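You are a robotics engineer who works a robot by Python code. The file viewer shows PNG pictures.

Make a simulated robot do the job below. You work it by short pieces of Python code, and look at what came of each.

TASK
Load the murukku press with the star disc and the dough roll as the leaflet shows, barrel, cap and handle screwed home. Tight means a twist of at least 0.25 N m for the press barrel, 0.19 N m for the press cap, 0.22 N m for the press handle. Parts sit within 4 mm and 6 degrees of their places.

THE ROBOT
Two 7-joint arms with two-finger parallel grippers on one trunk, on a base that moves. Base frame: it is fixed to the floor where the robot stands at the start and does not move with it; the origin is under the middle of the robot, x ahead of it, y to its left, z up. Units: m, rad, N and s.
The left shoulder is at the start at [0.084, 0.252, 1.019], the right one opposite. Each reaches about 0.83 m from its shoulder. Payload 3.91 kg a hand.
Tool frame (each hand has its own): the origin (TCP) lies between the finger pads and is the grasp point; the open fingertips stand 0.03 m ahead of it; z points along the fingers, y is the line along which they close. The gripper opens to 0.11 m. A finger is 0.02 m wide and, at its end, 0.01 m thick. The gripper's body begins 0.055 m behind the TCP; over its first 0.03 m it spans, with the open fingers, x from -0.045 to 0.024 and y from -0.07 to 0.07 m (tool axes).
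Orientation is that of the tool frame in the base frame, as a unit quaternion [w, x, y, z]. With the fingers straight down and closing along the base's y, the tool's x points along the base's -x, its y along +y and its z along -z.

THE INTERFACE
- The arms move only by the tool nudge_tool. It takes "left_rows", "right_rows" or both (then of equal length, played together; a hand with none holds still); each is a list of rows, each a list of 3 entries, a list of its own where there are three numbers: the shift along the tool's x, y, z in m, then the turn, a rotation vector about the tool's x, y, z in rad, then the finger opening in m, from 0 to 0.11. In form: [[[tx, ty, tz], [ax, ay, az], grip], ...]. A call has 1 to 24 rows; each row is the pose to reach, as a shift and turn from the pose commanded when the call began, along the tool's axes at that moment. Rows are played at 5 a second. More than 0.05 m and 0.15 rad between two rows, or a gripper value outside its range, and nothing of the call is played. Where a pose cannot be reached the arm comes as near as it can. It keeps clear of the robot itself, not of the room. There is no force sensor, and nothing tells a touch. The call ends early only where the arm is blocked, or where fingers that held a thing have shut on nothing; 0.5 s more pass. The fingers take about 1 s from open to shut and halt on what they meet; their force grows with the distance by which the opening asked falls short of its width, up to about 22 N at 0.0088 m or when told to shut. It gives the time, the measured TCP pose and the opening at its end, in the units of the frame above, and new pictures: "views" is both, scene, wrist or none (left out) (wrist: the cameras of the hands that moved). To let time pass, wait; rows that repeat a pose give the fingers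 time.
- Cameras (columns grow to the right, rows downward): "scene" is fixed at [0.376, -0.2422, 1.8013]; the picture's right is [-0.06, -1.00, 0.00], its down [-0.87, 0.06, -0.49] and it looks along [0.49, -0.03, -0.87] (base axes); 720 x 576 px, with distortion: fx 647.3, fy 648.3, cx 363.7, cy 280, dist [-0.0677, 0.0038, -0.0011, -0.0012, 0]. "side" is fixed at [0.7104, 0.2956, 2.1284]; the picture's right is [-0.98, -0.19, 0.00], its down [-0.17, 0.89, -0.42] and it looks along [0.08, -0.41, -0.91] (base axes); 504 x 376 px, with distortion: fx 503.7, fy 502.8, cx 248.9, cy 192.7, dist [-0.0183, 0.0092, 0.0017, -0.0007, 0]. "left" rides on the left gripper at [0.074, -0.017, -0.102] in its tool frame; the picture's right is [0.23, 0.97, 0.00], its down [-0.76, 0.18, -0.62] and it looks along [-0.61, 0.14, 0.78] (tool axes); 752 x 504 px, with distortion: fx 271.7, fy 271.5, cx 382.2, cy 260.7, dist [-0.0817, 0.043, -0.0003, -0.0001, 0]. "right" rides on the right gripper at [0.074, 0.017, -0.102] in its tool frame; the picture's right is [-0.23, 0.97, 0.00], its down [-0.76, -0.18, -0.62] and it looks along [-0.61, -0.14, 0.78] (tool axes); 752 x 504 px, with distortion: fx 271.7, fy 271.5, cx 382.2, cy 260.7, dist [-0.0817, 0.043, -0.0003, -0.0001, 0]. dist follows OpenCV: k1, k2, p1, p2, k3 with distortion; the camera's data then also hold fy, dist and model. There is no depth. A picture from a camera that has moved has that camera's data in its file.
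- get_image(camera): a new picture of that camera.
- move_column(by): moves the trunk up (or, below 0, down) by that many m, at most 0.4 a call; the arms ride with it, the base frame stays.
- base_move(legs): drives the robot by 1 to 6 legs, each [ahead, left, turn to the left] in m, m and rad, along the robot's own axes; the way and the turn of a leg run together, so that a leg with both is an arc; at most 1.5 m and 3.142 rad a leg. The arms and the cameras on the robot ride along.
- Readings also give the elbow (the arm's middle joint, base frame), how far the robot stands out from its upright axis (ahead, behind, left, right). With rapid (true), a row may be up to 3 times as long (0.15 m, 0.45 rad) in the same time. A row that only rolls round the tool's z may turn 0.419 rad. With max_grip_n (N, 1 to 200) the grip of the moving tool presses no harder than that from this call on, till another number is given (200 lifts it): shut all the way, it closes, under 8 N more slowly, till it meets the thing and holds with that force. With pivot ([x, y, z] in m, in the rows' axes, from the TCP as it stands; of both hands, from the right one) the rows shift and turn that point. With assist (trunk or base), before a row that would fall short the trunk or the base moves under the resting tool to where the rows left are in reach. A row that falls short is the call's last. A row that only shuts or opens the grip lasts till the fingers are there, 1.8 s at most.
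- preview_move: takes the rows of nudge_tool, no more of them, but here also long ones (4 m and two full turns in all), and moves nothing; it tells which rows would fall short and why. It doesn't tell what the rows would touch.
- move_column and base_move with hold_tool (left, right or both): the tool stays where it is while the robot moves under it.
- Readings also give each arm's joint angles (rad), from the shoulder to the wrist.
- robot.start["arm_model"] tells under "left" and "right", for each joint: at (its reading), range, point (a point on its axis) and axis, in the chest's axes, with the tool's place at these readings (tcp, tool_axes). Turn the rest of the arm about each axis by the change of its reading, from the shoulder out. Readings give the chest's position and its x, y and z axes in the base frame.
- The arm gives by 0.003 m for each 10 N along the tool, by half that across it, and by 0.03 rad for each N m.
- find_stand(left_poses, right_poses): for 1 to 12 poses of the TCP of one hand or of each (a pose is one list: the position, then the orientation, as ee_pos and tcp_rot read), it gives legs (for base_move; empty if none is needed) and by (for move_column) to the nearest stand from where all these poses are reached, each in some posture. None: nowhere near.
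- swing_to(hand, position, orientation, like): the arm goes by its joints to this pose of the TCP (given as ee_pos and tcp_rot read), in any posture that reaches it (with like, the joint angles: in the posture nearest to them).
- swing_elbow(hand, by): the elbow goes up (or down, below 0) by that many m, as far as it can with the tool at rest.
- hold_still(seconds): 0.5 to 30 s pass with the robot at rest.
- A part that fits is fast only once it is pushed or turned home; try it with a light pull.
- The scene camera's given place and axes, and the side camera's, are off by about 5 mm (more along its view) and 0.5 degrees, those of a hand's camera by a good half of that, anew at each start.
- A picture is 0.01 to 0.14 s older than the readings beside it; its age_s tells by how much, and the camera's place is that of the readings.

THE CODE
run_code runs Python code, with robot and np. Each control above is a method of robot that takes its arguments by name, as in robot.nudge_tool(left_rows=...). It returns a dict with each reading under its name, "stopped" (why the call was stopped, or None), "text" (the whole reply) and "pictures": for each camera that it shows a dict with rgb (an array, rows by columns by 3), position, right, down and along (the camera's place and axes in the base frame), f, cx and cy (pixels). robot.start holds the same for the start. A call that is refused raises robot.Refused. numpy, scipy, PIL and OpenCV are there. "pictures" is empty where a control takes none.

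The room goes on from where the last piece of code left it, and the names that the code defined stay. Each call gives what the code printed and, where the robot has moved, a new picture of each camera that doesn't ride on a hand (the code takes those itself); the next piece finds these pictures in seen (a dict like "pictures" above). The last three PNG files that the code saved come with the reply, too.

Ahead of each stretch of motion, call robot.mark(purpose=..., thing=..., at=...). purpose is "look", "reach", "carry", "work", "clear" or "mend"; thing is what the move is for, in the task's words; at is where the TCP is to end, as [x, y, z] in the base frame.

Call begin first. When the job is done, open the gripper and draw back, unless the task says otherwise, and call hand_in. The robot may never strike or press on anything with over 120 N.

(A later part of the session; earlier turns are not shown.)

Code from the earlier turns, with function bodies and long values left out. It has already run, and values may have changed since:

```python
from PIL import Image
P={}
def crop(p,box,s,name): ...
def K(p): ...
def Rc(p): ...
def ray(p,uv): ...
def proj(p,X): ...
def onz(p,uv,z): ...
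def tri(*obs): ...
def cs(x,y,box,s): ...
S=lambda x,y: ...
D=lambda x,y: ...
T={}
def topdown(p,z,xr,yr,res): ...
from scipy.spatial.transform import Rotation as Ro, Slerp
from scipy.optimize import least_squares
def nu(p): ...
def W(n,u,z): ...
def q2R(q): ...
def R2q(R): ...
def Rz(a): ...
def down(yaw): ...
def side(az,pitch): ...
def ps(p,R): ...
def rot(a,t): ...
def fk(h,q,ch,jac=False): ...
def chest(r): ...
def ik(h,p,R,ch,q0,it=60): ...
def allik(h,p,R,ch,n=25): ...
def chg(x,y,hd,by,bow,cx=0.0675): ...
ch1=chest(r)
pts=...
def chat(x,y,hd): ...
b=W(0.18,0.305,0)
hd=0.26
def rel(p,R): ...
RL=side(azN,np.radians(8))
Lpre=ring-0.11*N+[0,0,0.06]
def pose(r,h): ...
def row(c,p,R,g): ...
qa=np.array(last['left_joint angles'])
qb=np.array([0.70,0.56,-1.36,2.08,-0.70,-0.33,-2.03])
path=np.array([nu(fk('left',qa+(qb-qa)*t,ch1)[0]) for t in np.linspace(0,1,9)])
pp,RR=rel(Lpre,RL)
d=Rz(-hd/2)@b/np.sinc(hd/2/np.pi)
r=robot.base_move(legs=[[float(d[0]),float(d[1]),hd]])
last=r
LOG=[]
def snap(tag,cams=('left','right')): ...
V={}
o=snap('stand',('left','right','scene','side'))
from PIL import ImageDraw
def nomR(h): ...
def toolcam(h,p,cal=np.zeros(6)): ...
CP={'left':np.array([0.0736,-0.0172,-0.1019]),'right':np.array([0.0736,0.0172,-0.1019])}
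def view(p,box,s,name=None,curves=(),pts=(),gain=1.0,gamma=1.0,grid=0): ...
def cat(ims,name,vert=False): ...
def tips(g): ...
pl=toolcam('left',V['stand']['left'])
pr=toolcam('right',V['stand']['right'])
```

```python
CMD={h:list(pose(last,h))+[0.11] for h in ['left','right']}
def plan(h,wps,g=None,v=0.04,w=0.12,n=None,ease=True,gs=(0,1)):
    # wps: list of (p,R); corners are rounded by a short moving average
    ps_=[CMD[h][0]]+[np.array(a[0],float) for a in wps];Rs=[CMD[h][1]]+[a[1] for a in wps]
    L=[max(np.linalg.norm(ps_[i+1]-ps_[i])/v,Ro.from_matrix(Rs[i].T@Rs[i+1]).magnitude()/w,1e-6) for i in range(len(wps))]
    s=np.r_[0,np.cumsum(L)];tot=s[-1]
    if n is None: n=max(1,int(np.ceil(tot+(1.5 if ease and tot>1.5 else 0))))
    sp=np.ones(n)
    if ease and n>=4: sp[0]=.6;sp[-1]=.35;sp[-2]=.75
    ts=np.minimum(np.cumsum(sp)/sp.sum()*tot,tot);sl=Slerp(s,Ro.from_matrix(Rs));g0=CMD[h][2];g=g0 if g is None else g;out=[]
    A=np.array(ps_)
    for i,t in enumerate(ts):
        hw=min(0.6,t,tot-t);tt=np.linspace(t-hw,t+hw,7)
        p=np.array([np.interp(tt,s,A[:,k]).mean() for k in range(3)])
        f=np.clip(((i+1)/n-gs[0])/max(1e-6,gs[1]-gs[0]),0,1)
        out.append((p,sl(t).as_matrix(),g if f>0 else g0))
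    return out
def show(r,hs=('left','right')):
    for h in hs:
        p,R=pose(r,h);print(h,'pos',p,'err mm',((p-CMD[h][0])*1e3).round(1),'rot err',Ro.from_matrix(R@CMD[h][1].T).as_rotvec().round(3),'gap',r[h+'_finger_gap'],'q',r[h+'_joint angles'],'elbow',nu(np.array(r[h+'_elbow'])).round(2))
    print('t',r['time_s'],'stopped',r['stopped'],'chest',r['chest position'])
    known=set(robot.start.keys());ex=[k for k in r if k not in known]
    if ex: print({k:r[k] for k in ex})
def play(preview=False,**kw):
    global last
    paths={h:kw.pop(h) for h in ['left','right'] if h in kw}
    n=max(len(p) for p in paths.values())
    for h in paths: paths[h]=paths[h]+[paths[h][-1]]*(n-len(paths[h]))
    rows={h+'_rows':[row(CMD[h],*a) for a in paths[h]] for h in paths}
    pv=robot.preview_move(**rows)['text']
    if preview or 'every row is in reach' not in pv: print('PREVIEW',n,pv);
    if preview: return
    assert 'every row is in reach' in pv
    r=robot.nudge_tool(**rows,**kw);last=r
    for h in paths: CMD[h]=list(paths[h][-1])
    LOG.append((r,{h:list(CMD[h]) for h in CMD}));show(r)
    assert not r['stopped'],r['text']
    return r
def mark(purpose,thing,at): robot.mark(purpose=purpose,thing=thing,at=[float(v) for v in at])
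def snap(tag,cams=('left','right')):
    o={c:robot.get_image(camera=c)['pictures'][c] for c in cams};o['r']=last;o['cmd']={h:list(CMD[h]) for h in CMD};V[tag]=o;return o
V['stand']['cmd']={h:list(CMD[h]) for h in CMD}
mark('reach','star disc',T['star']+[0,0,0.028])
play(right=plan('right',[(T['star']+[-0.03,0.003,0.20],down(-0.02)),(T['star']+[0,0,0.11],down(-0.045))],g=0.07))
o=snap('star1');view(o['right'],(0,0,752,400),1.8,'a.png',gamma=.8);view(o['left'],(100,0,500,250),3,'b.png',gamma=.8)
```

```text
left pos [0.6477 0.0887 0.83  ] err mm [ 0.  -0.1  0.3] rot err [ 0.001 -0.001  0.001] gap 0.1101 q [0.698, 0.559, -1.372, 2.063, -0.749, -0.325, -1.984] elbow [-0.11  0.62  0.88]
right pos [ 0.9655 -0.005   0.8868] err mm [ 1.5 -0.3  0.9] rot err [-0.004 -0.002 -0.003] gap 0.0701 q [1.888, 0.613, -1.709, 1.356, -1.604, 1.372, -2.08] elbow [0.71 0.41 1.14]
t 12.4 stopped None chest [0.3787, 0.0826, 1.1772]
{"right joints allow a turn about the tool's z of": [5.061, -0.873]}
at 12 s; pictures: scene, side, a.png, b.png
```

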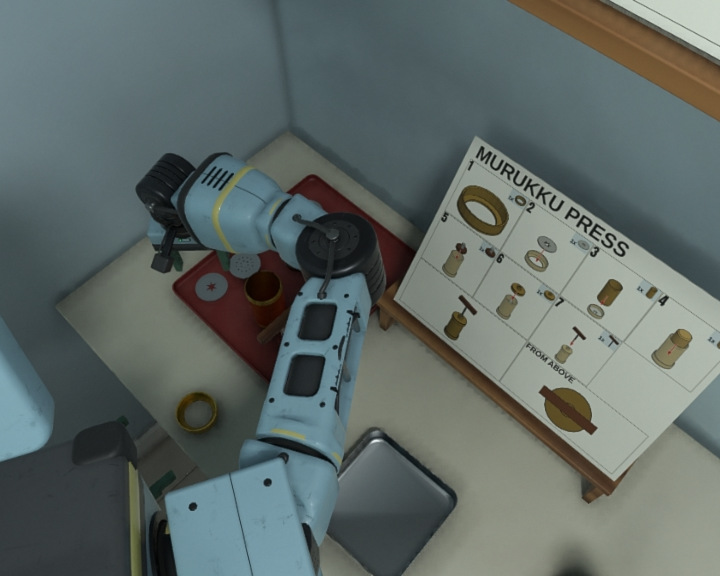

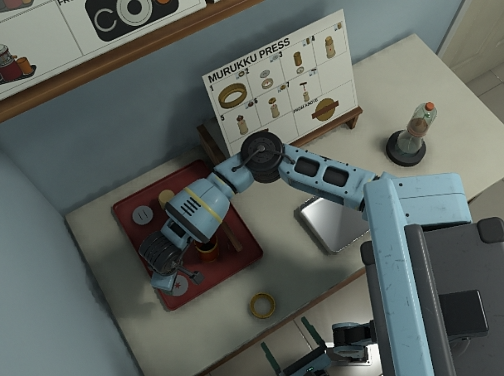

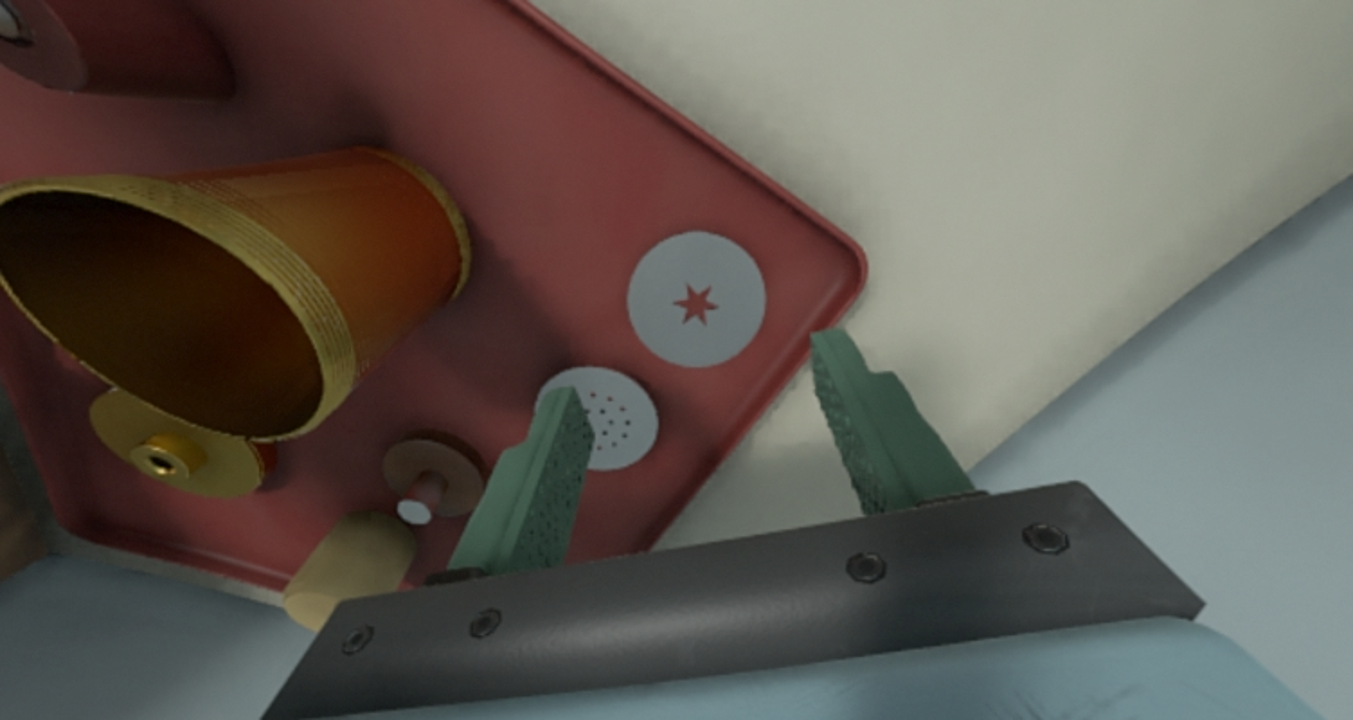

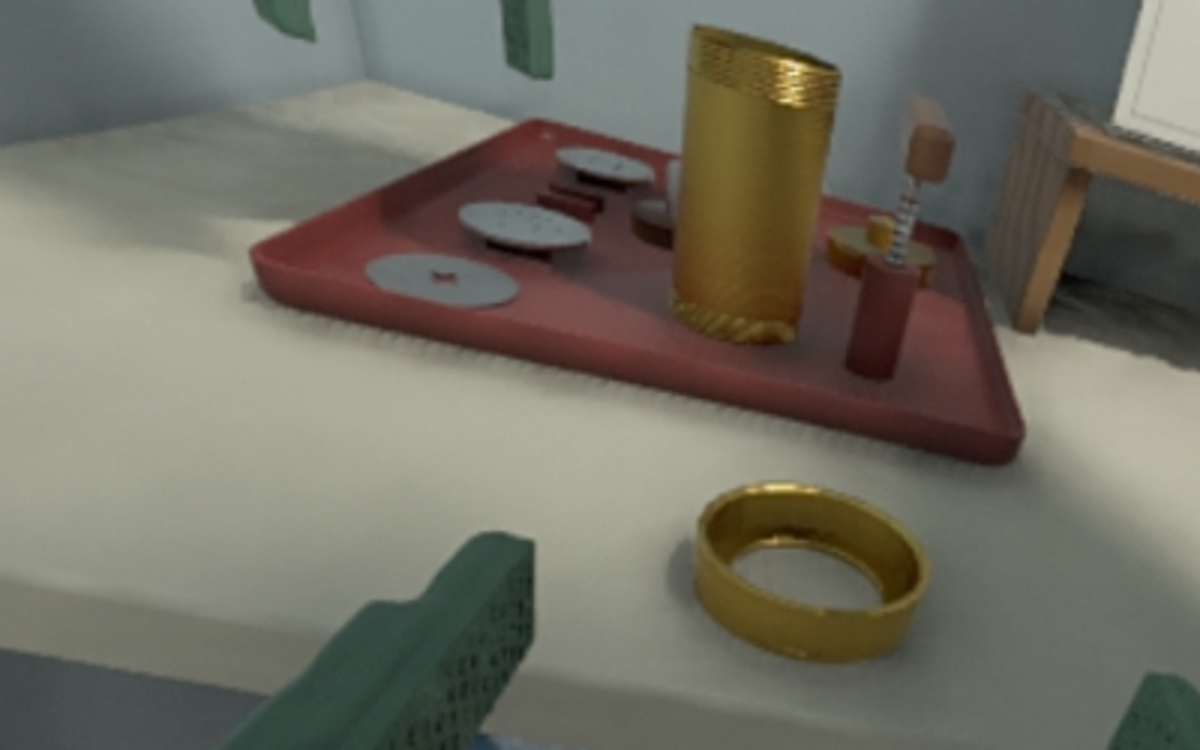

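```python
from scipy.ndimage import map_coordinates, gaussian_filter
for tag in V:
    for h in ['left','right']:
        o=V[tag];p=o[h];t,R=pose(o['r'],h);Rcam=Rc(p).T@nomR(h);f=fk(h,o['r'][h+'_joint angles'],chest(o['r']))
        print(tag,h,'cam-read',((p['position']-Rcam@CP[h]-t)*1e3).round(1),(Ro.from_matrix(Rcam@R.T).as_rotvec()*1e3).round(1),'fk-read',((f[0]-t)*1e3).round(1),(Ro.from_matrix(f[1]@R.T).as_rotvec()*1e3).round(1))
pr=toolcam('right',V['star1']['right'])
cat([view(pr,(295,200,355,260),10,pts=tips(.07),gamma=.7),view(pr,(425,170,485,230),10,pts=tips(.07),gamma=.7)],'a.png')
def circ(x,y,z,r,a0=0,a1=360,n=72):
    a=np.radians(np.linspace(a0,a1,n,endpoint=(a1-a0<360)));return np.c_[x+r*np.cos(a),y+r*np.sin(a),np.full(len(a),z)]
t,R=pose(last,'right')
cv=[circ(*T['star'],.027),circ(*T['holes'],.027),circ(*T['barreltop'],.029),circ(*T['ringtop'],.032),circ(*T['ringhole'],.023),circ(*T['captop'],.032)]
view(V['star1']['left'],(170,0,460,230),4.5,'b.png',curves=cv,pts=tips(.07)@R.T+t)
view(V['star1']['right'],(0,0,520,360),2.5,'c.png',curves=cv,pts=[T['pistontop'],T['caphole'],T['doughtop']])
```

```text
stand left cam-read [-1.   1.3  0.3] [2.  1.7 0.1] fk-read [1.7 0.6 0.1] [ 0.7 -0.8  1. ]
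stand right cam-read [ 0.5 -1.   2.3] [ 1.4 -0.2 -1.4] fk-read [ 1.1 -0.1  0.5] [-0.7  1.2 -1.8]
star1 left cam-read [-0.9  1.3  0.3] [ 0.8  1.7 -1.1] fk-read [ 1.9  0.9 -0.4] [-0.4  0.8 -0.1]
star1 right cam-read [ 2.6 -0.5  0.7] [0.9 0.9 0.2] fk-read [ 1.2 -0.  -1. ] [ 1.1  4.  -1.5]
at 12 s; pictures: a.png, b.png, c.png
```

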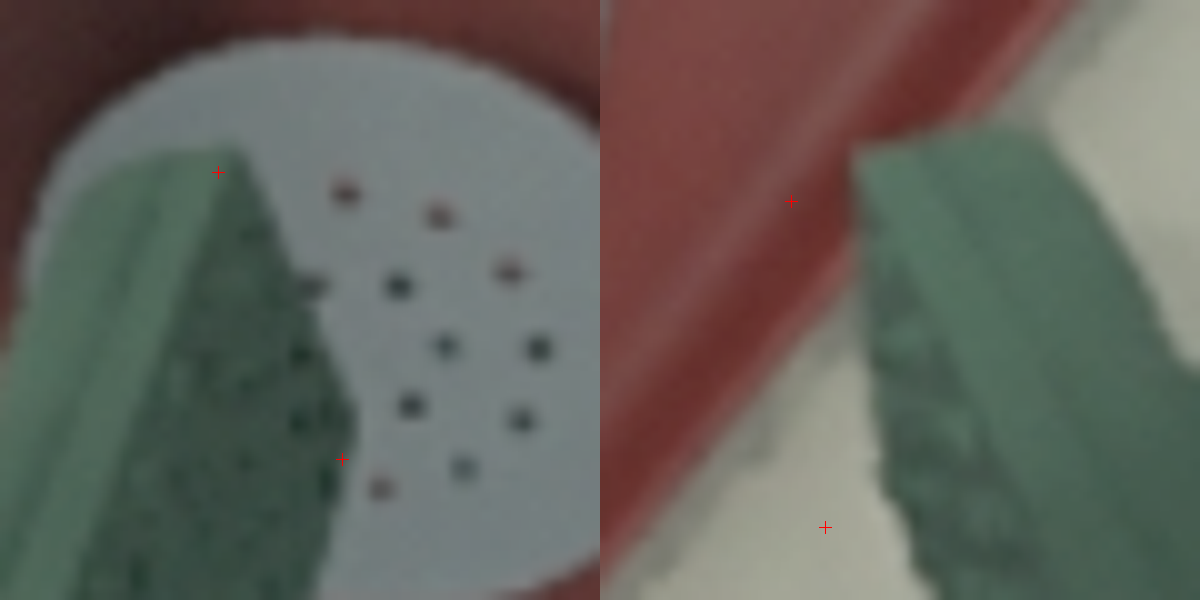

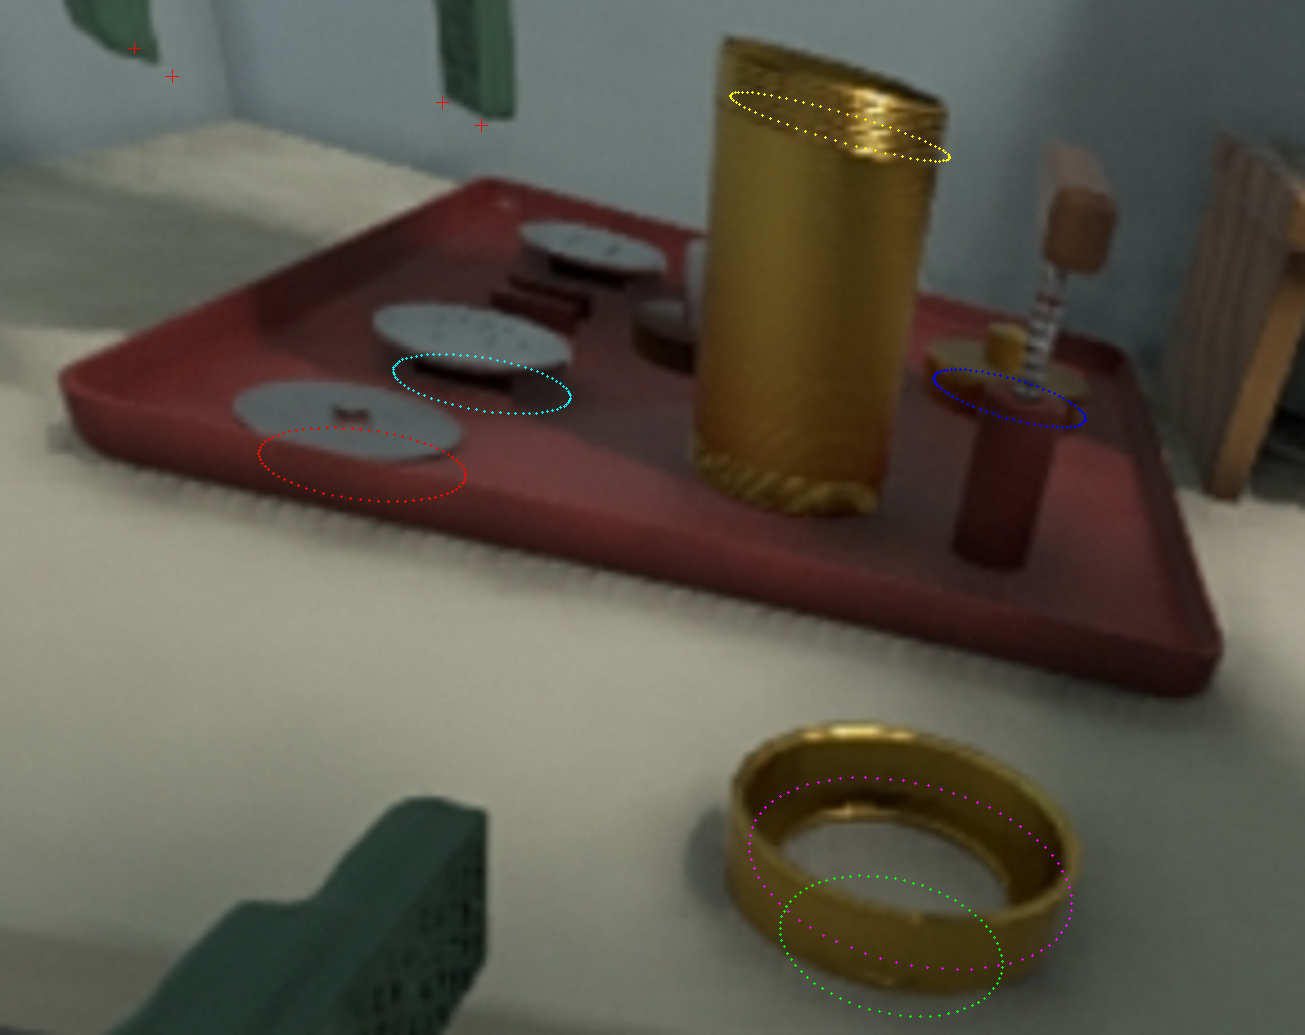

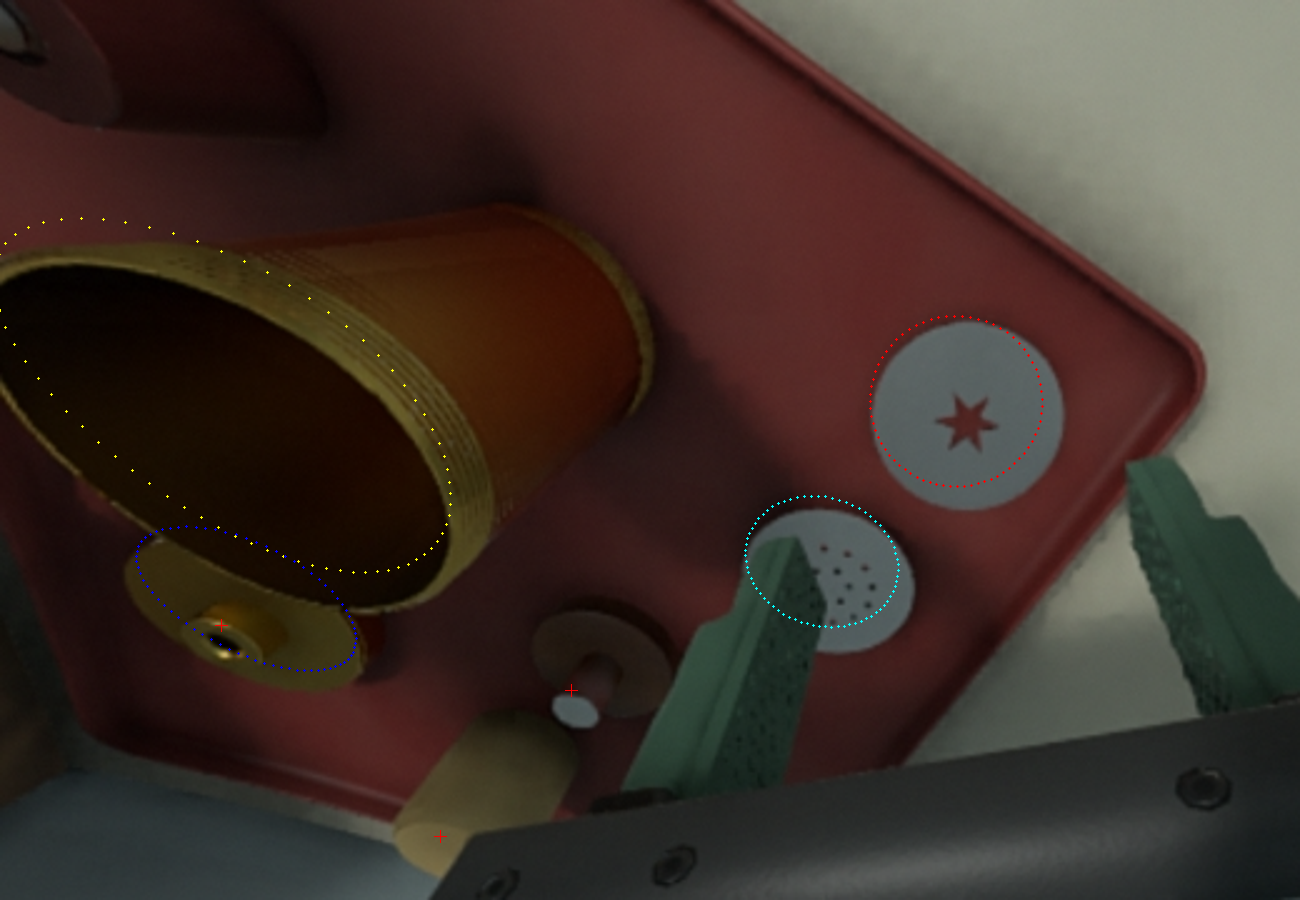

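```python
V['start']=dict(P,r=robot.start)
def tpose(tag,h):
    o=V[tag];t,R=pose(o['r'],h);p=o[h];R2=Rc(p).T@nomR(h);t2=p['position']-R2@CP[h]
    return 0.55*t+0.45*t2, Ro.from_matrix([R,R2]).mean().as_matrix()
def fproj(p,X):
    Y=(np.atleast_2d(X)-p['position'])@Rc(p).T;x=Y[:,0]/Y[:,2];y=Y[:,1]/Y[:,2];k1,k2,p1,p2,_=p['dist'];r2=x*x+y*y;s=1+k1*r2+k2*r2*r2
    return np.c_[p['f']*(x*s+2*p1*x*y+p2*(r2+2*x*x))+p['cx'],p['fy']*(y*s+p1*(r2+2*y*y)+2*p2*x*y)+p['cy']]
def rv(v):
    t=np.linalg.norm(v);return np.eye(3) if t<1e-12 else rot(v,t)
X={'cal_left':np.zeros(6),'cal_right':np.zeros(6),'cal_scene':np.zeros(6),'cal_side':np.zeros(6),'fb':np.zeros(2)}
PRI={'cal_left':[.003]*3+[.005]*3,'cal_right':[.003]*3+[.005]*3,'cal_scene':[.006]*3+[.009]*3,'cal_side':[.006]*3+[.009]*3,'fb':[.001,.0005]}
TP={}
def hp(tag,h,X=X):
    k='d_%s_%s'%(tag,h)
    if (tag,h) not in TP: TP[tag,h]=tpose(tag,h)
    t,R=TP[tag,h];d=X.get(k,np.zeros(6));return t+d[:3],rv(d[3:])@R
NR={h:nomR(h) for h in CP}
def tcam(tag,h,X=X):
    c=X['cal_'+h];R=NR[h]@rv(c[3:]).T;return dict(V[tag][h],position=CP[h]+c[:3],right=R[0],down=R[1],along=R[2])
def cam(tag,h,X=X):
    if h in CP:
        t,R=hp(tag,h,X);p=tcam(tag,h,X);A=Rc(p)@R.T;return dict(p,position=t+R@p['position'],right=A[0],down=A[1],along=A[2])
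    p=V[tag][h];c=X['cal_'+h];A=Rc(p)@rv(c[3:]).T;return dict(p,position=p['position']+c[:3],right=A[0],down=A[1],along=A[2])
OBS={}
def useview(tag,h):
    k='d_%s_%s'%(tag,h)
    if h in CP and k not in X: X[k]=np.zeros(6);PRI[k]=[.0007]*3+[.0012]*3
def o_pt(tag,h,name,uv,s=0.7):
    useview(tag,h);OBS[tag,h,name]=lambda X:(fproj(cam(tag,h,X),X[name][:3])[0]-uv)/s
def tipsb(g,X): return tips(g+X['fb'][0])+[0,0,X['fb'][1]]
def o_tip(tag,h,g,idx,uvs,s=0.5):
    OBS[tag,h,'tips']=lambda X:((fproj(tcam(tag,h,X),tipsb(g,X)[idx])-uvs)/s).ravel()
def o_xtip(tag,h,h2,g,idx,uvs,s=0.8):
    useview(tag,h);useview(tag,h2)
    def f(X):
        t,R=hp(tag,h2,X);return ((fproj(cam(tag,h,X),tipsb(g,X)[idx]@R.T+t)-uvs)/s).ravel()
    OBS[tag,h,'xtips']=f
def solve(keys=None,obs=None,quiet=False):
    keys=keys or list(X);obs=obs or list(OBS);sz=np.cumsum([0]+[len(X[k]) for k in keys])
    def un(x):
        Y=dict(X);Y.update({k:x[sz[i]:sz[i+1]] for i,k in enumerate(keys)});return Y
    def res(x):
        Y=un(x);return np.concatenate([OBS[k](Y) for k in obs]+[Y[k]/np.array(PRI[k]) for k in keys if k in PRI])
    s=least_squares(res,np.concatenate([X[k] for k in keys]),x_scale=1e-3,loss='soft_l1',f_scale=2,max_nfev=25);X.update(un(s.x))
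    sd=np.sqrt(np.diag(np.linalg.pinv(s.jac.T@s.jac)))
    for i,k in enumerate(keys):
        if not k.startswith('d_') or len(keys)<8: print(k,X[k],'sd mm',(sd[sz[i]:sz[i+1]]*1e3).round(1))
    print('bad',{k:round(float(np.sqrt((OBS[k](X)**2).mean())),1) for k in obs if np.sqrt((OBS[k](X)**2).mean())>1.3},'cost',s.cost)
for k in ['star','holes','slot','doughtop','pistontop','caphole','tablecorner','barreltop']:
    X[k]=T[k].copy();o_pt('start','scene',k,pts[k][0],.5);o_pt('start','side',k,pts[k][1],.5)
Lc=lambda x,y:cs(x,y,(170,0),4.5);Rr=lambda x,y:cs(x,y,(0,0),2.5)
o_pt('star1','left','star',Lc(351,414));o_pt('star1','left','holes',Lc(473,332));o_pt('star1','left','slot',Lc(593,245));o_pt('star1','left','tablecorner',Lc(237,120),1.5)
o_pt('star1','right','star',Rr(967,423),.4);o_pt('star1','right','holes',cs(446,347,(295,200),10),.4);o_pt('star1','right','pistontop',Rr(575,710),.5);o_pt('star1','right','caphole',Rr(222,644),.8)
R16=lambda x,y:cs(x,y,(0,0),1.6)
o_pt('stand','right','star',R16(594,359));o_pt('stand','right','holes',R16(554,383));o_pt('stand','right','slot',R16(488.5,435));o_pt('stand','right','pistontop',cs(448,383,(260,210),10),.4)
o_tip('stand','left',.1101,[0,1,2,3],[(277.85,179.85),(277.65,213.25),(482.05,223.35),(468.15,250.35)])
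o_tip('stand','right',.1102,[0,1,2,3],[(285.15,221.15),(299.55,248.05),(489.15,176.65),(489.35,211.55)])
o_tip('star1','right',.0701,[0,1,2],[cs(236,143,(295,200),10),cs(360,425,(295,200),10),cs(255,150,(425,170),10)])
o_xtip('star1','left','right',.0701,[0,1,2],[Lc(482,116),Lc(446,95),Lc(159,64)])
solve()
```

```text
Traceback (most recent call last):
  File "code16", line 51, in <module>
    X[k]=T[k].copy();o_pt('start','scene',k,pts[k][0],.5);o_pt('start','side',k,pts[k][1],.5)
                                            ~~~^^^
IndexError: only integers, slices (`:`), ellipsis (`...`), numpy.newaxis (`None`) and integer or boolean arrays are valid indices
at 12 s; pictures: none, as the robot has not moved
```

```python
PX={'star':(S(231,570),D(465,812)),'holes':(S(381,470),D(414,666)),'slot':(S(665,235),D(256,390)),
'doughtop':(S(782,285),D(403,277)),'pistontop':(S(615,403),D(441,446)),'caphole':(S(896,516),D(613,264)),'barreltop':(S(463,570),D(635,543)),'tablecorner':((288,130),(65,216)),
'hbar1':(S(631,645),D(741,437)),'hbar2':(S(450,808),D(839,592))}
for k in PX:
    X[k]=T[k].copy();o_pt('start','scene',k,PX[k][0],.5 if k[:2]!='hb' else 1.5);o_pt('start','side',k,PX[k][1],.5 if k[:2]!='hb' else 1.5)
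Lc=lambda x,y:cs(x,y,(170,0),4.5);Rr=lambda x,y:cs(x,y,(0,0),2.5)
o_pt('star1','left','star',Lc(351,414));o_pt('star1','left','holes',Lc(473,332));o_pt('star1','left','slot',Lc(593,245));o_pt('star1','left','tablecorner',Lc(237,120),1.5)
o_pt('star1','right','star',Rr(967,423),.4);o_pt('star1','right','holes',cs(446,347,(295,200),10),.4);o_pt('star1','right','pistontop',Rr(575,710),.5);o_pt('star1','right','caphole',Rr(222,644),.8)
R16=lambda x,y:cs(x,y,(0,0),1.6)
o_pt('stand','right','star',R16(594,359));o_pt('stand','right','holes',R16(554,383));o_pt('stand','right','slot',R16(488.5,435));o_pt('stand','right','pistontop',cs(448,383,(260,210),10),.4)
o_tip('stand','left',.1101,[0,1,2,3],[(277.85,179.85),(277.65,213.25),(482.05,223.35),(468.15,250.35)])
o_tip('stand','right',.1102,[0,1,2,3],[(285.15,221.15),(299.55,248.05),(489.15,176.65),(489.35,211.55)])
o_tip('star1','right',.0701,[0,1,2],[cs(236,143,(295,200),10),cs(360,425,(295,200),10),cs(255,150,(425,170),10)])
o_xtip('star1','left','right',.0701,[0,1,2],[Lc(482,116),Lc(446,95),Lc(159,64)])
solve()
```

```text
cal_left [-0.0002  0.001  -0.      0.0013 -0.0034  0.0012] sd mm [0.6 0.6 0.9 2.9 3.4 2.6]
cal_right [-0.0004 -0.0019 -0.0012  0.0022 -0.0052  0.0026] sd mm [0.5 0.5 0.9 2.7 2.8 2.1]
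cal_scene [ 0.006  -0.001  -0.0022  0.0019 -0.0064  0.0008] sd mm [4.6 5.  5.3 4.5 4.2 4. ]
cal_side [-0.0017  0.0011  0.0013  0.002  -0.0023 -0.0012] sd mm [5.3 5.3 5.3 4.  3.9 4.5]
fb [0.0026 0.    ] sd mm [0.5 0.5]
star [ 0.9661 -0.0042  0.787 ] sd mm [1.  0.8 1.2]
holes [ 1.0074 -0.0608  0.7931] sd mm [1.4 1.3 1.7]
slot [ 1.114  -0.1802  0.7939] sd mm [1.8 1.4 1.9]
doughtop [ 1.0459 -0.229   0.8498] sd mm [2.3 1.6 3.5]
pistontop [ 1.0126 -0.1602  0.8224] sd mm [1.2 1.3 1.6]
caphole [ 0.9582 -0.2687  0.8138] sd mm [1.2 1.7 1.6]
barreltop [ 0.9048 -0.1098  0.8846] sd mm [1.8 1.4 3.3]
tablecorner [ 1.3392 -0.1416  0.7786] sd mm [2.9 1.9 3. ]
hbar1 [ 0.8716 -0.1693  0.8813] sd mm [4.1 2.5 8.3]
hbar2 [ 0.8135 -0.1059  0.8793] sd mm [3.7 2.4 8.2]
bad {('start', 'scene', 'holes'): 1.7, ('start', 'side', 'holes'): 1.4, ('star1', 'left', 'holes'): 2.9, ('star1', 'right', 'holes'): 4.1, ('stand', 'right', 'holes'): 1.4} cost 34.54190721504054
at 12 s; pictures: none, as the robot has not moved
```

```python
del OBS['star1','right','holes']
def edges(p,C3,w=3.,sig=0.6,pol=None):
    # C3: 3D points of a curve; looks for the strongest colour edge along the normals
    uv=fproj(p,C3);tg=np.gradient(uv,axis=0);tg/=np.linalg.norm(tg,axis=1)[:,None];nr=np.c_[tg[:,1],-tg[:,0]]
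    im=gaussian_filter(np.asarray(p['rgb']).astype(float),(sig,sig,0));s=np.arange(-w,w+.01,.1);out=[];H,Wd=im.shape[:2]
    for a,nn,t in zip(uv,nr,tg):
        if not(3<a[0]<Wd-4 and 3<a[1]<H-4): continue
        def prof(o): 
            q=a+(s[:,None]+o)*nn;return sum(np.array([map_coordinates(im[...,c],[q[:,1]+k*t[1],q[:,0]+k*t[0]],order=1,mode='nearest') for c in range(3)]) for k in (-.7,0,.7))/3
        dd=prof(.6)-prof(-.6);g=np.linalg.norm(dd,axis=0) if pol is None else abs(np.array(pol)@dd);i=g.argmax()
        if 1<i<len(s)-2 and g[i]>5:
            m=(abs(s-s[i])<1.0)&(g>0.7*g[i]);ww=g[m]-0.7*g[i];out.append(a+nn*(s[m]@ww/ww.sum()))
    return np.array(out)
def cdist(p,C3,uv):
    c=fproj(p,C3);d=np.linalg.norm(uv[:,None]-(c+np.roll(c,-1,0))[None]/2,axis=2);i=d.argmin(1);a=c[i];t=c[(i+1)%len(c)]-a;t/=np.linalg.norm(t,axis=1)[:,None];e=uv-a
    return e[:,0]*t[:,1]-e[:,1]*t[:,0]
EDG={}
def o_circ(tag,h,name,f,arcs=((0,360),),w=3,s=0.35,pol=None,uv=None,tool=False,neff=8):
    cf=tcam if tool else cam
    if not tool: useview(tag,h)
    if uv is None:
        p=cf(tag,h);uv=np.vstack([e for e in [edges(p,circ(*f(X),a0,a1,max(5,int((a1-a0)/6))),w,pol=pol) for a0,a1 in arcs] if len(e)])
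    uv=np.array(uv,float);EDG[tag,h,name]=uv;k=max(1,np.sqrt(len(uv)/neff))
    def g(X):
        r=cdist(cf(tag,h,X),circ(*f(X),n=120),uv)/s;return np.sign(r)*np.sqrt(4*np.log1p(r*r/4))/k
    OBS[tag,h,name]=g
def az(tag,h,c):
    d=cam(tag,h)['position'][:2]-np.array(c[:2]);return np.degrees(np.arctan2(d[1],d[0]))
def vw(tag,h,box,s,name=None,curves=(),pts=(),tool=False,gamma=.8,ed=True):
    im=view((tcam if tool else cam)(tag,h),box,s,None,curves,pts,gamma=gamma);d=ImageDraw.Draw(im)
    for k,uv in EDG.items():
        if ed and k[:2]==(tag,h):
            for x,y in (uv-np.array(box[:2])+.5)*s-.5: d.ellipse([x-2,y-2,x+2,y+2],outline='lime')
    if name: im.save(name)
    return im
X['rd']=np.array([0.028])
fstar=lambda X:(*X['star'],X['rd'][0]);fholes=lambda X:(*X['holes'],X['rd'][0]);fslot=lambda X:(*X['slot'],X['rd'][0])
solve()
for tag,h in [('start','scene'),('start','side'),('stand','right'),('star1','right'),('star1','left')]:
    o_circ(tag,h,'starE',fstar,w=3 if tag=='star1' else 2)
for tag,h in [('start','scene'),('start','side'),('stand','right'),('star1','left')]:
    o_circ(tag,h,'holesE',fholes,w=2);o_circ(tag,h,'slotE',fslot,w=2)
o_circ('star1','right','holesE',fholes,arcs=[(10,230)])
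# ring: x,y,ztop,zbottom,router,rinner,rhole
X['ring']=np.array([0.729,0.008,0.797,0.779,0.033,0.0305,0.024])
rt=lambda X:X['ring'][[0,1,2,4]];rb=lambda X:X['ring'][[0,1,3,4]];ri=lambda X:X['ring'][[0,1,2,5]];rh=lambda X:X['ring'][[0,1,3,6]]
o_circ('star1','left','rt',rt,uv=[Lc(*a) for a in [(733,775),(770,740),(850,722),(950,738),(1030,780),(1074,830)]],s=.8)
o_circ('star1','left','rb',rb,uv=[Lc(*a) for a in [(735,900),(790,955),(870,985),(950,993),(1030,975)]],s=.8)
for tag,h in [('start','scene'),('start','side'),('stand','right')]:
    a=az(tag,h,X['ring']);o_circ(tag,h,'rt',rt,arcs=[(a+100,a+260)],w=2.5,pol=[0,0,1]);o_circ(tag,h,'rb',rb,arcs=[(a-60,a+60)],w=2.5,pol=[0,0,1])
X['rbar']=np.array([0.029]);bt=lambda X:(*X['barreltop'],X['rbar'][0])
o_circ('star1','right','bt',bt,uv=[Rr(*a) for a in [(30,432),(100,498),(200,562),(300,603),(370,614)]],s=.8)
o_circ('star1','left','bt',bt,uv=[Lc(*a) for a in [(724,38),(780,39),(850,56),(910,80),(947,104)]],s=.6)
solve()
cv=[circ(*fstar(X)),circ(*fholes(X)),circ(*bt(X)),circ(*rt(X)),circ(*rb(X)),circ(*X['barreltop'][:2],X['star'][2]-.001,X['rbar'][0]),circ(*ri(X)),circ(*rh(X))]
vw('star1','left',(170,0,460,230),4.5,'a.png',cv);vw('star1','right',(0,0,520,360),2.5,'b.png',cv);vw('stand','right',(270,80,420,290),5,'c.png',cv)
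```

```text
cal_left [-0.0005  0.0006 -0.     -0.0008 -0.0017 -0.0001] sd mm [0.6 0.6 0.9 2.8 3.3 2.6]
cal_right [-0.0006 -0.0018 -0.0011  0.0031 -0.0043  0.0029] sd mm [0.5 0.5 0.9 2.6 2.8 2.1]
cal_scene [ 0.0059 -0.002  -0.0011  0.0009 -0.0058  0.0017] sd mm [4.6 5.1 5.1 4.5 4.1 3.9]
cal_side [-0.0019  0.0008  0.0004  0.0007 -0.0017  0.0001] sd mm [5.3 5.2 5.3 3.9 3.9 4.4]
fb [ 0.0025 -0.    ] sd mm [0.5 0.5]
star [ 0.966  -0.0044  0.787 ] sd mm [1.  0.8 1.2]
holes [ 1.0042 -0.0641  0.7953] sd mm [1.4 1.1 1.4]
slot [ 1.1134 -0.1813  0.7944] sd mm [1.8 1.4 1.8]
doughtop [ 1.0456 -0.2304  0.8499] sd mm [2.3 1.6 3.4]
pistontop [ 1.0134 -0.1615  0.8209] sd mm [1.2 1.3 1.6]
caphole [ 0.9586 -0.2704  0.8127] sd mm [1.2 1.6 1.6]
barreltop [ 0.9043 -0.1113  0.8847] sd mm [1.8 1.3 3.2]
tablecorner [ 1.3384 -0.1427  0.7789] sd mm [2.9 1.9 3. ]
hbar1 [ 0.8712 -0.1708  0.8814] sd mm [4.1 2.4 8.3]
hbar2 [ 0.813  -0.1074  0.8794] sd mm [3.6 2.4 8.1]
rd [-4.2] sd mm [0.]
bad {} cost 10.94388075929954
Traceback (most recent call last):
  File "code18", line 41, in <module>
    o_circ(tag,h,'starE',fstar,w=3 if tag=='star1' else 2)
    ~~~~~~^^^^^^^^^^^^^^^^^^^^^^^^^^^^^^^^^^^^^^^^^^^^^^^^
  File "code18", line 23, in o_circ
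    p=cf(tag,h);uv=np.vstack([e for e in [edges(p,circ(*f(X),a0,a1,max(5,int((a1-a0)/6))),w,pol=pol) for a0,a1 in arcs] if len(e)])
                   ~~~~~~~~~^^^^^^^^^^^^^^^^^^^^^^^^^^^^^^^^^^^^^^^^^^^^^^^^^^^^^^^^^^^^^^^^^^^^^^^^^^^^^^^^^^^^^^^^^^^^^^^^^^^^^^^
ValueError: need at least one array to concatenate
at 12 s; pictures: none, as the robot has not moved
```

```python
def solve(keys=None,obs=None,pr=None):
    keys=keys or list(X);obs=obs or list(OBS);sz=np.cumsum([0]+[len(X[k]) for k in keys]);x0=np.concatenate([X[k] for k in keys])
    def un(x):
        Y=dict(X);Y.update({k:x[sz[i]:sz[i+1]] for i,k in enumerate(keys)});return Y
    def res(x):
        Y=un(x);return np.concatenate([OBS[k](Y) for k in obs]+[Y[k]/np.array(PRI[k]) for k in keys if k in PRI]+[(x-x0)/0.03])
    s=least_squares(res,x0,x_scale=1e-3,loss='soft_l1',f_scale=2,max_nfev=20,ftol=1e-4);X.update(un(s.x))
    sd=np.sqrt(np.diag(np.linalg.pinv(s.jac.T@s.jac)))
    for i,k in enumerate(keys):
        if (k in pr) if pr else (not k.startswith('d_') or len(keys)<8): print(k,X[k],'sd mm',(sd[sz[i]:sz[i+1]]*1e3).round(1))
    print('bad',{k:round(float(np.sqrt((OBS[k](X)**2).mean())),1) for k in obs if np.sqrt((OBS[k](X)**2).mean())>1.3},'cost',s.cost)
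X['rd']=np.array([0.028])
for tag,h in [('start','scene'),('start','side'),('stand','right'),('star1','right'),('star1','left')]:
    o_circ(tag,h,'starE',fstar,w=3 if tag=='star1' else 2)
for tag,h in [('start','scene'),('start','side'),('stand','right'),('star1','left')]:
    o_circ(tag,h,'holesE',fholes,w=2);o_circ(tag,h,'slotE',fslot,w=2)
o_circ('star1','right','holesE',fholes,arcs=[(10,230)])
X['ring']=np.array([0.729,0.008,0.797,0.779,0.033,0.0305,0.024])
rt=lambda X:X['ring'][[0,1,2,4]];rb=lambda X:X['ring'][[0,1,3,4]];ri=lambda X:X['ring'][[0,1,2,5]];rh=lambda X:X['ring'][[0,1,3,6]]
o_circ('star1','left','rt',rt,uv=[Lc(*a) for a in [(733,775),(770,740),(850,722),(950,738),(1030,780),(1074,830)]],s=.8)
o_circ('star1','left','rb',rb,uv=[Lc(*a) for a in [(735,900),(790,955),(870,985),(950,993),(1030,975)]],s=.8)
for tag,h in [('start','scene'),('start','side'),('stand','right')]:
    a=az(tag,h,X['ring']);o_circ(tag,h,'rt',rt,arcs=[(a+100,a+260)],w=2.5,pol=[0,0,1]);o_circ(tag,h,'rb',rb,arcs=[(a-60,a+60)],w=2.5,pol=[0,0,1])
X['rbar']=np.array([0.029]);bt=lambda X:(*X['barreltop'],X['rbar'][0])
o_circ('star1','right','bt',bt,uv=[Rr(*a) for a in [(30,432),(100,498),(200,562),(300,603),(370,614)]],s=.8)
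o_circ('star1','left','bt',bt,uv=[Lc(*a) for a in [(724,38),(780,39),(850,56),(910,80),(947,104)]],s=.6)
solve()
cv=[circ(*fstar(X)),circ(*fholes(X)),circ(*bt(X)),circ(*rt(X)),circ(*rb(X)),circ(*X['barreltop'][:2],X['star'][2]-.001,X['rbar'][0]),circ(*ri(X)),circ(*rh(X))]
vw('star1','left',(170,0,460,230),4.5,'a.png',cv);vw('star1','right',(0,0,520,360),2.5,'b.png',cv);vw('stand','right',(270,80,420,290),5,'c.png',cv)
```

```text
cal_left [-0.0004  0.0008  0.0002  0.     -0.0025  0.0005] sd mm [0.5 0.5 0.8 2.3 2.6 2.1]
cal_right [-0.0007 -0.0019 -0.0011  0.0017 -0.0039  0.0035] sd mm [0.4 0.4 0.8 2.2 2.2 1.9]
cal_scene [ 0.0053 -0.0025  0.0004  0.0005 -0.0054  0.0019] sd mm [3.2 4.1 3.2 3.5 3.3 2.4]
cal_side [-0.0025  0.0005  0.0006 -0.0004  0.      0.0064] sd mm [4.8 4.8 3.4 3.6 3.5 2.3]
fb [0.0025 0.    ] sd mm [0.4 0.4]
star [ 0.966  -0.0042  0.786 ] sd mm [0.8 0.7 0.8]
holes [ 1.0045 -0.0644  0.7945] sd mm [0.9 0.7 0.9]
slot [ 1.1139 -0.1816  0.7939] sd mm [1.2 1.  1.2]
doughtop [ 1.0467 -0.231   0.848 ] sd mm [2.1 1.3 3.1]
pistontop [ 1.0134 -0.1618  0.8201] sd mm [1.1 1.1 1.3]
caphole [ 0.9586 -0.2711  0.8118] sd mm [1.1 1.3 1.3]
barreltop [ 0.9048 -0.1115  0.8847] sd mm [0.9 1.  0.8]
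tablecorner [ 1.3393 -0.1425  0.7777] sd mm [2.6 1.6 2.7]
hbar1 [ 0.8711 -0.1714  0.8812] sd mm [3.9 2.3 7.8]
hbar2 [ 0.8124 -0.1081  0.88  ] sd mm [3.4 2.2 7.6]
rd [0.0292] sd mm [0.1]
ring [0.7302 0.006  0.7974 0.7795 0.0328 0.0305 0.024 ] sd mm [ 0.7  0.7  0.8  1.   0.2 30.  30. ]
rbar [0.0298] sd mm [0.6]
bad {('start', 'side', 'tablecorner'): 1.4} cost 48.17918869552979
at 12 s; pictures: a.png, b.png, c.png
```

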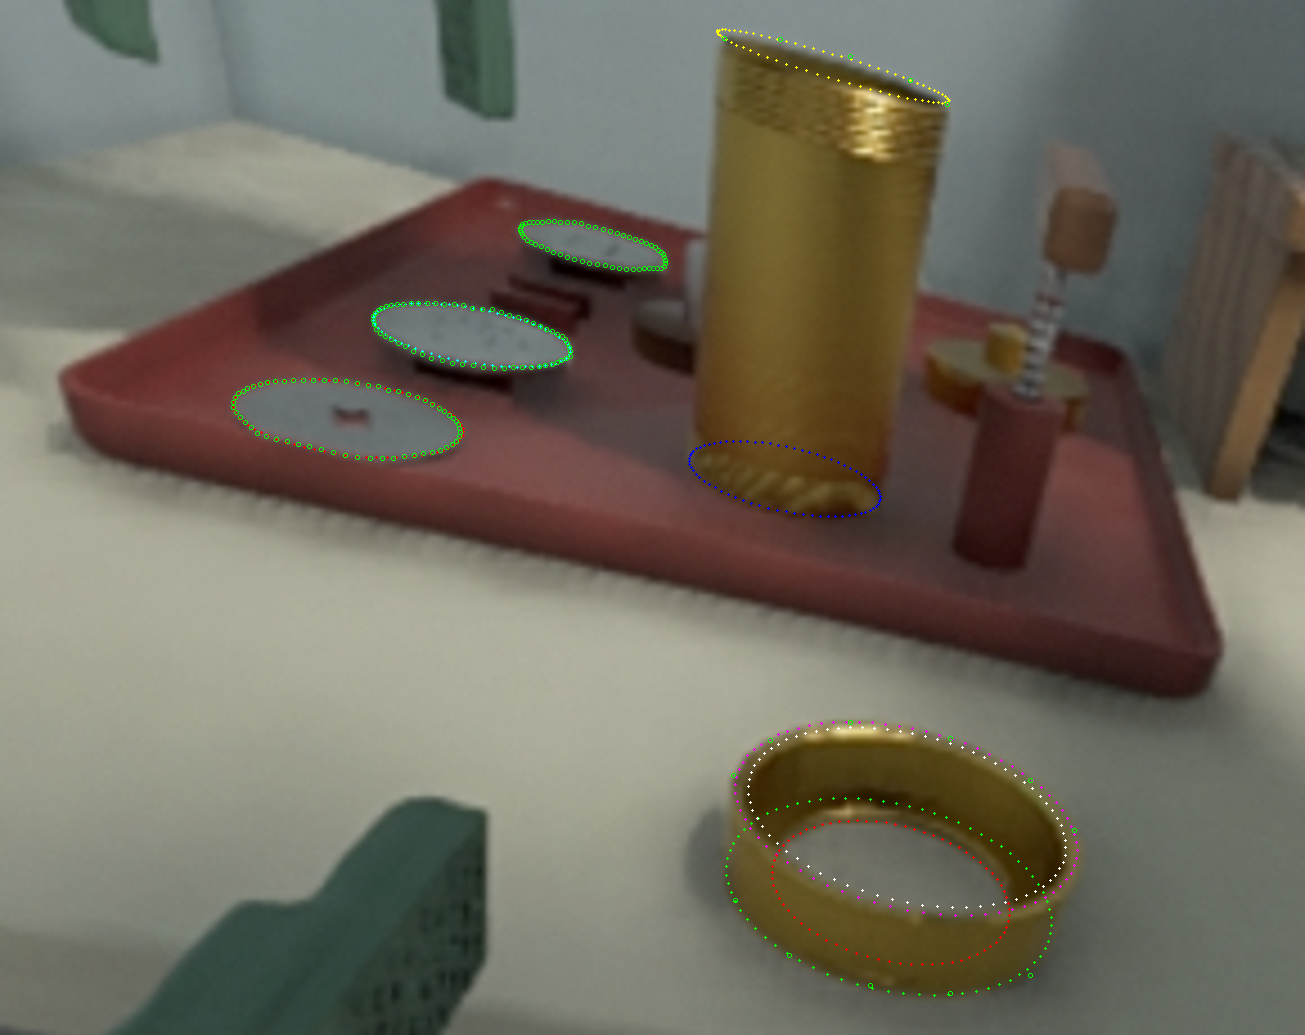

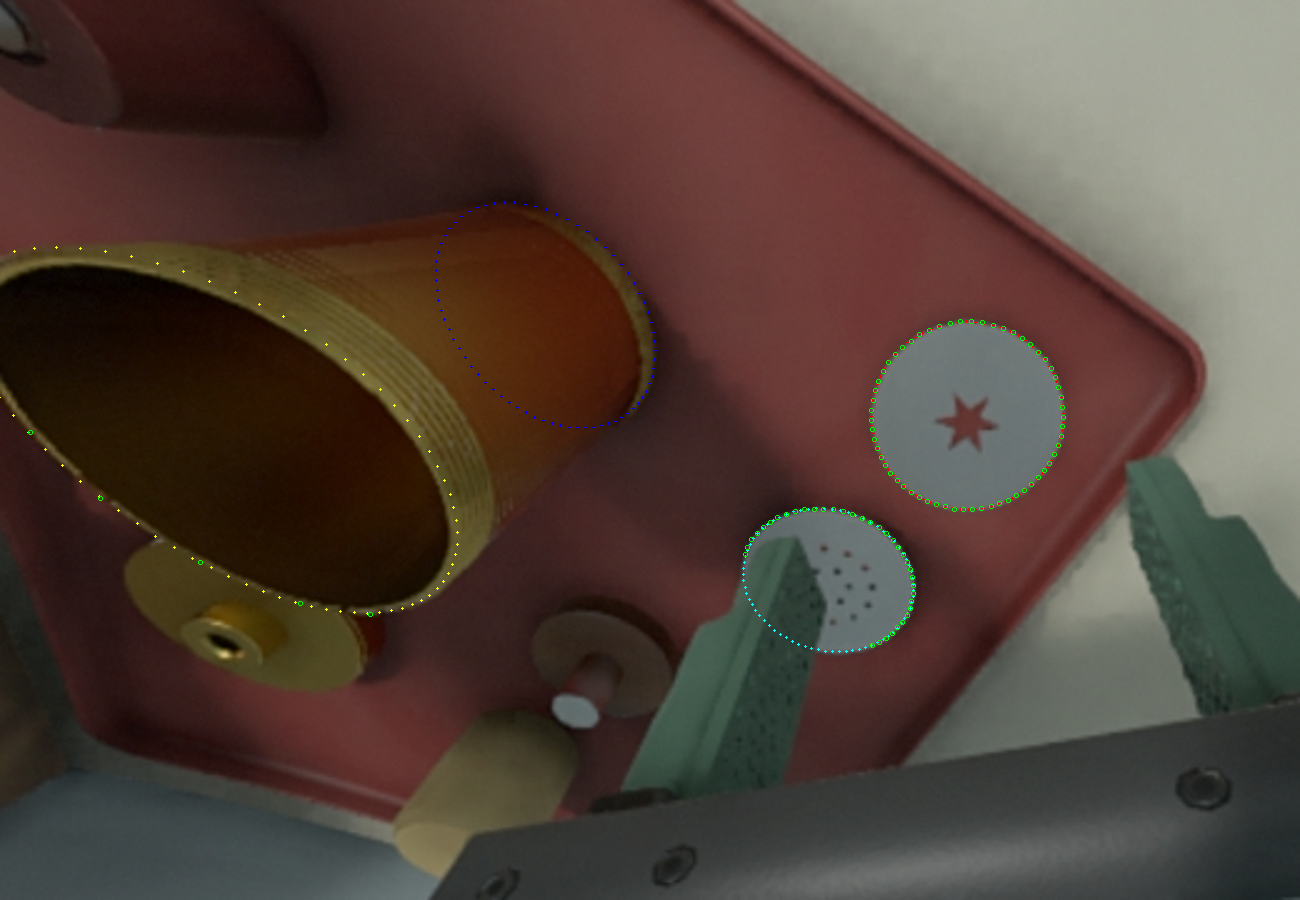

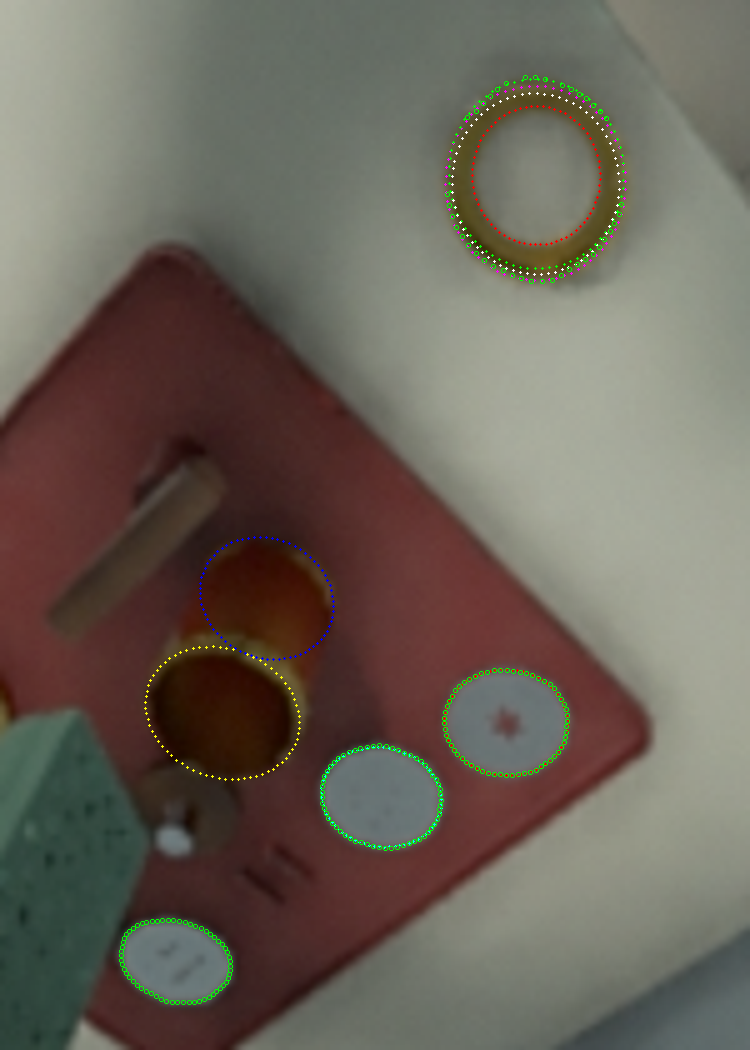

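```python
p=cam('star1','right')
for uv in [(1170,385),(1100,465),(1100,300)]: print(nu(onz(p,Rr(*uv),0.785)-X['star']))
s=X['star'].copy()
mark('reach','star disc',[s[0],s[1],0.8145])
play(right=plan('right',[([s[0]-0.001,s[1],0.821],down(-0.045))],g=0.066,v=0.025))
o=snap('star2')
o_circ('star2','right','starE',fstar,w=5,arcs=[(-50,50),(125,235)]);useview('star2','left')
solve(['d_star2_right'],[('star2','right','starE')])
t,R=hp('star2','right');print(t,R.T@(X['star']-t))
vw('star2','right',(260,130,520,320),5,'a.png',[circ(*fstar(X))],tipsb(last['right_finger_gap'],X)@R.T+t)
vw('star2','left',(180,40,320,130),9,'b.png',[circ(*fstar(X))],tipsb(last['right_finger_gap'],X)@R.T+t)
```

```text
[-0.0416  0.0452 -0.001 ]
[-0.0105  0.0433 -0.001 ]
[-0.0489  0.0128 -0.001 ]
left pos [0.6477 0.0888 0.83  ] err mm [0.  0.  0.3] rot err [ 0.001 -0.001  0.001] gap 0.1101 q [0.698, 0.559, -1.372, 2.063, -0.749, -0.325, -1.984] elbow [-0.11  0.62  0.88]
right pos [ 0.9641 -0.004   0.822 ] err mm [-0.9  0.2  1. ] rot err [-0.004  0.    -0.003] gap 0.0659 q [1.78, 0.571, -1.733, 1.274, -1.658, 1.269, -2.101] elbow [0.7  0.42 1.1 ]
t 13.7 stopped None chest [0.3787, 0.0826, 1.1772]
{"right joints allow a turn about the tool's z of": [5.061, -0.873]}
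d_star2_right [-0.0004 -0.     -0.0002  0.      0.0001  0.    ] sd mm [0.3 0.4 0.6 1.2 1.2 1.2]
bad {('star2', 'right', 'starE'): 2.7} cost 19.683358428224196
[ 0.9649 -0.0041  0.8215] [-0.0011  0.      0.0356]
at 14 s; pictures: scene, side, a.png, b.png
```

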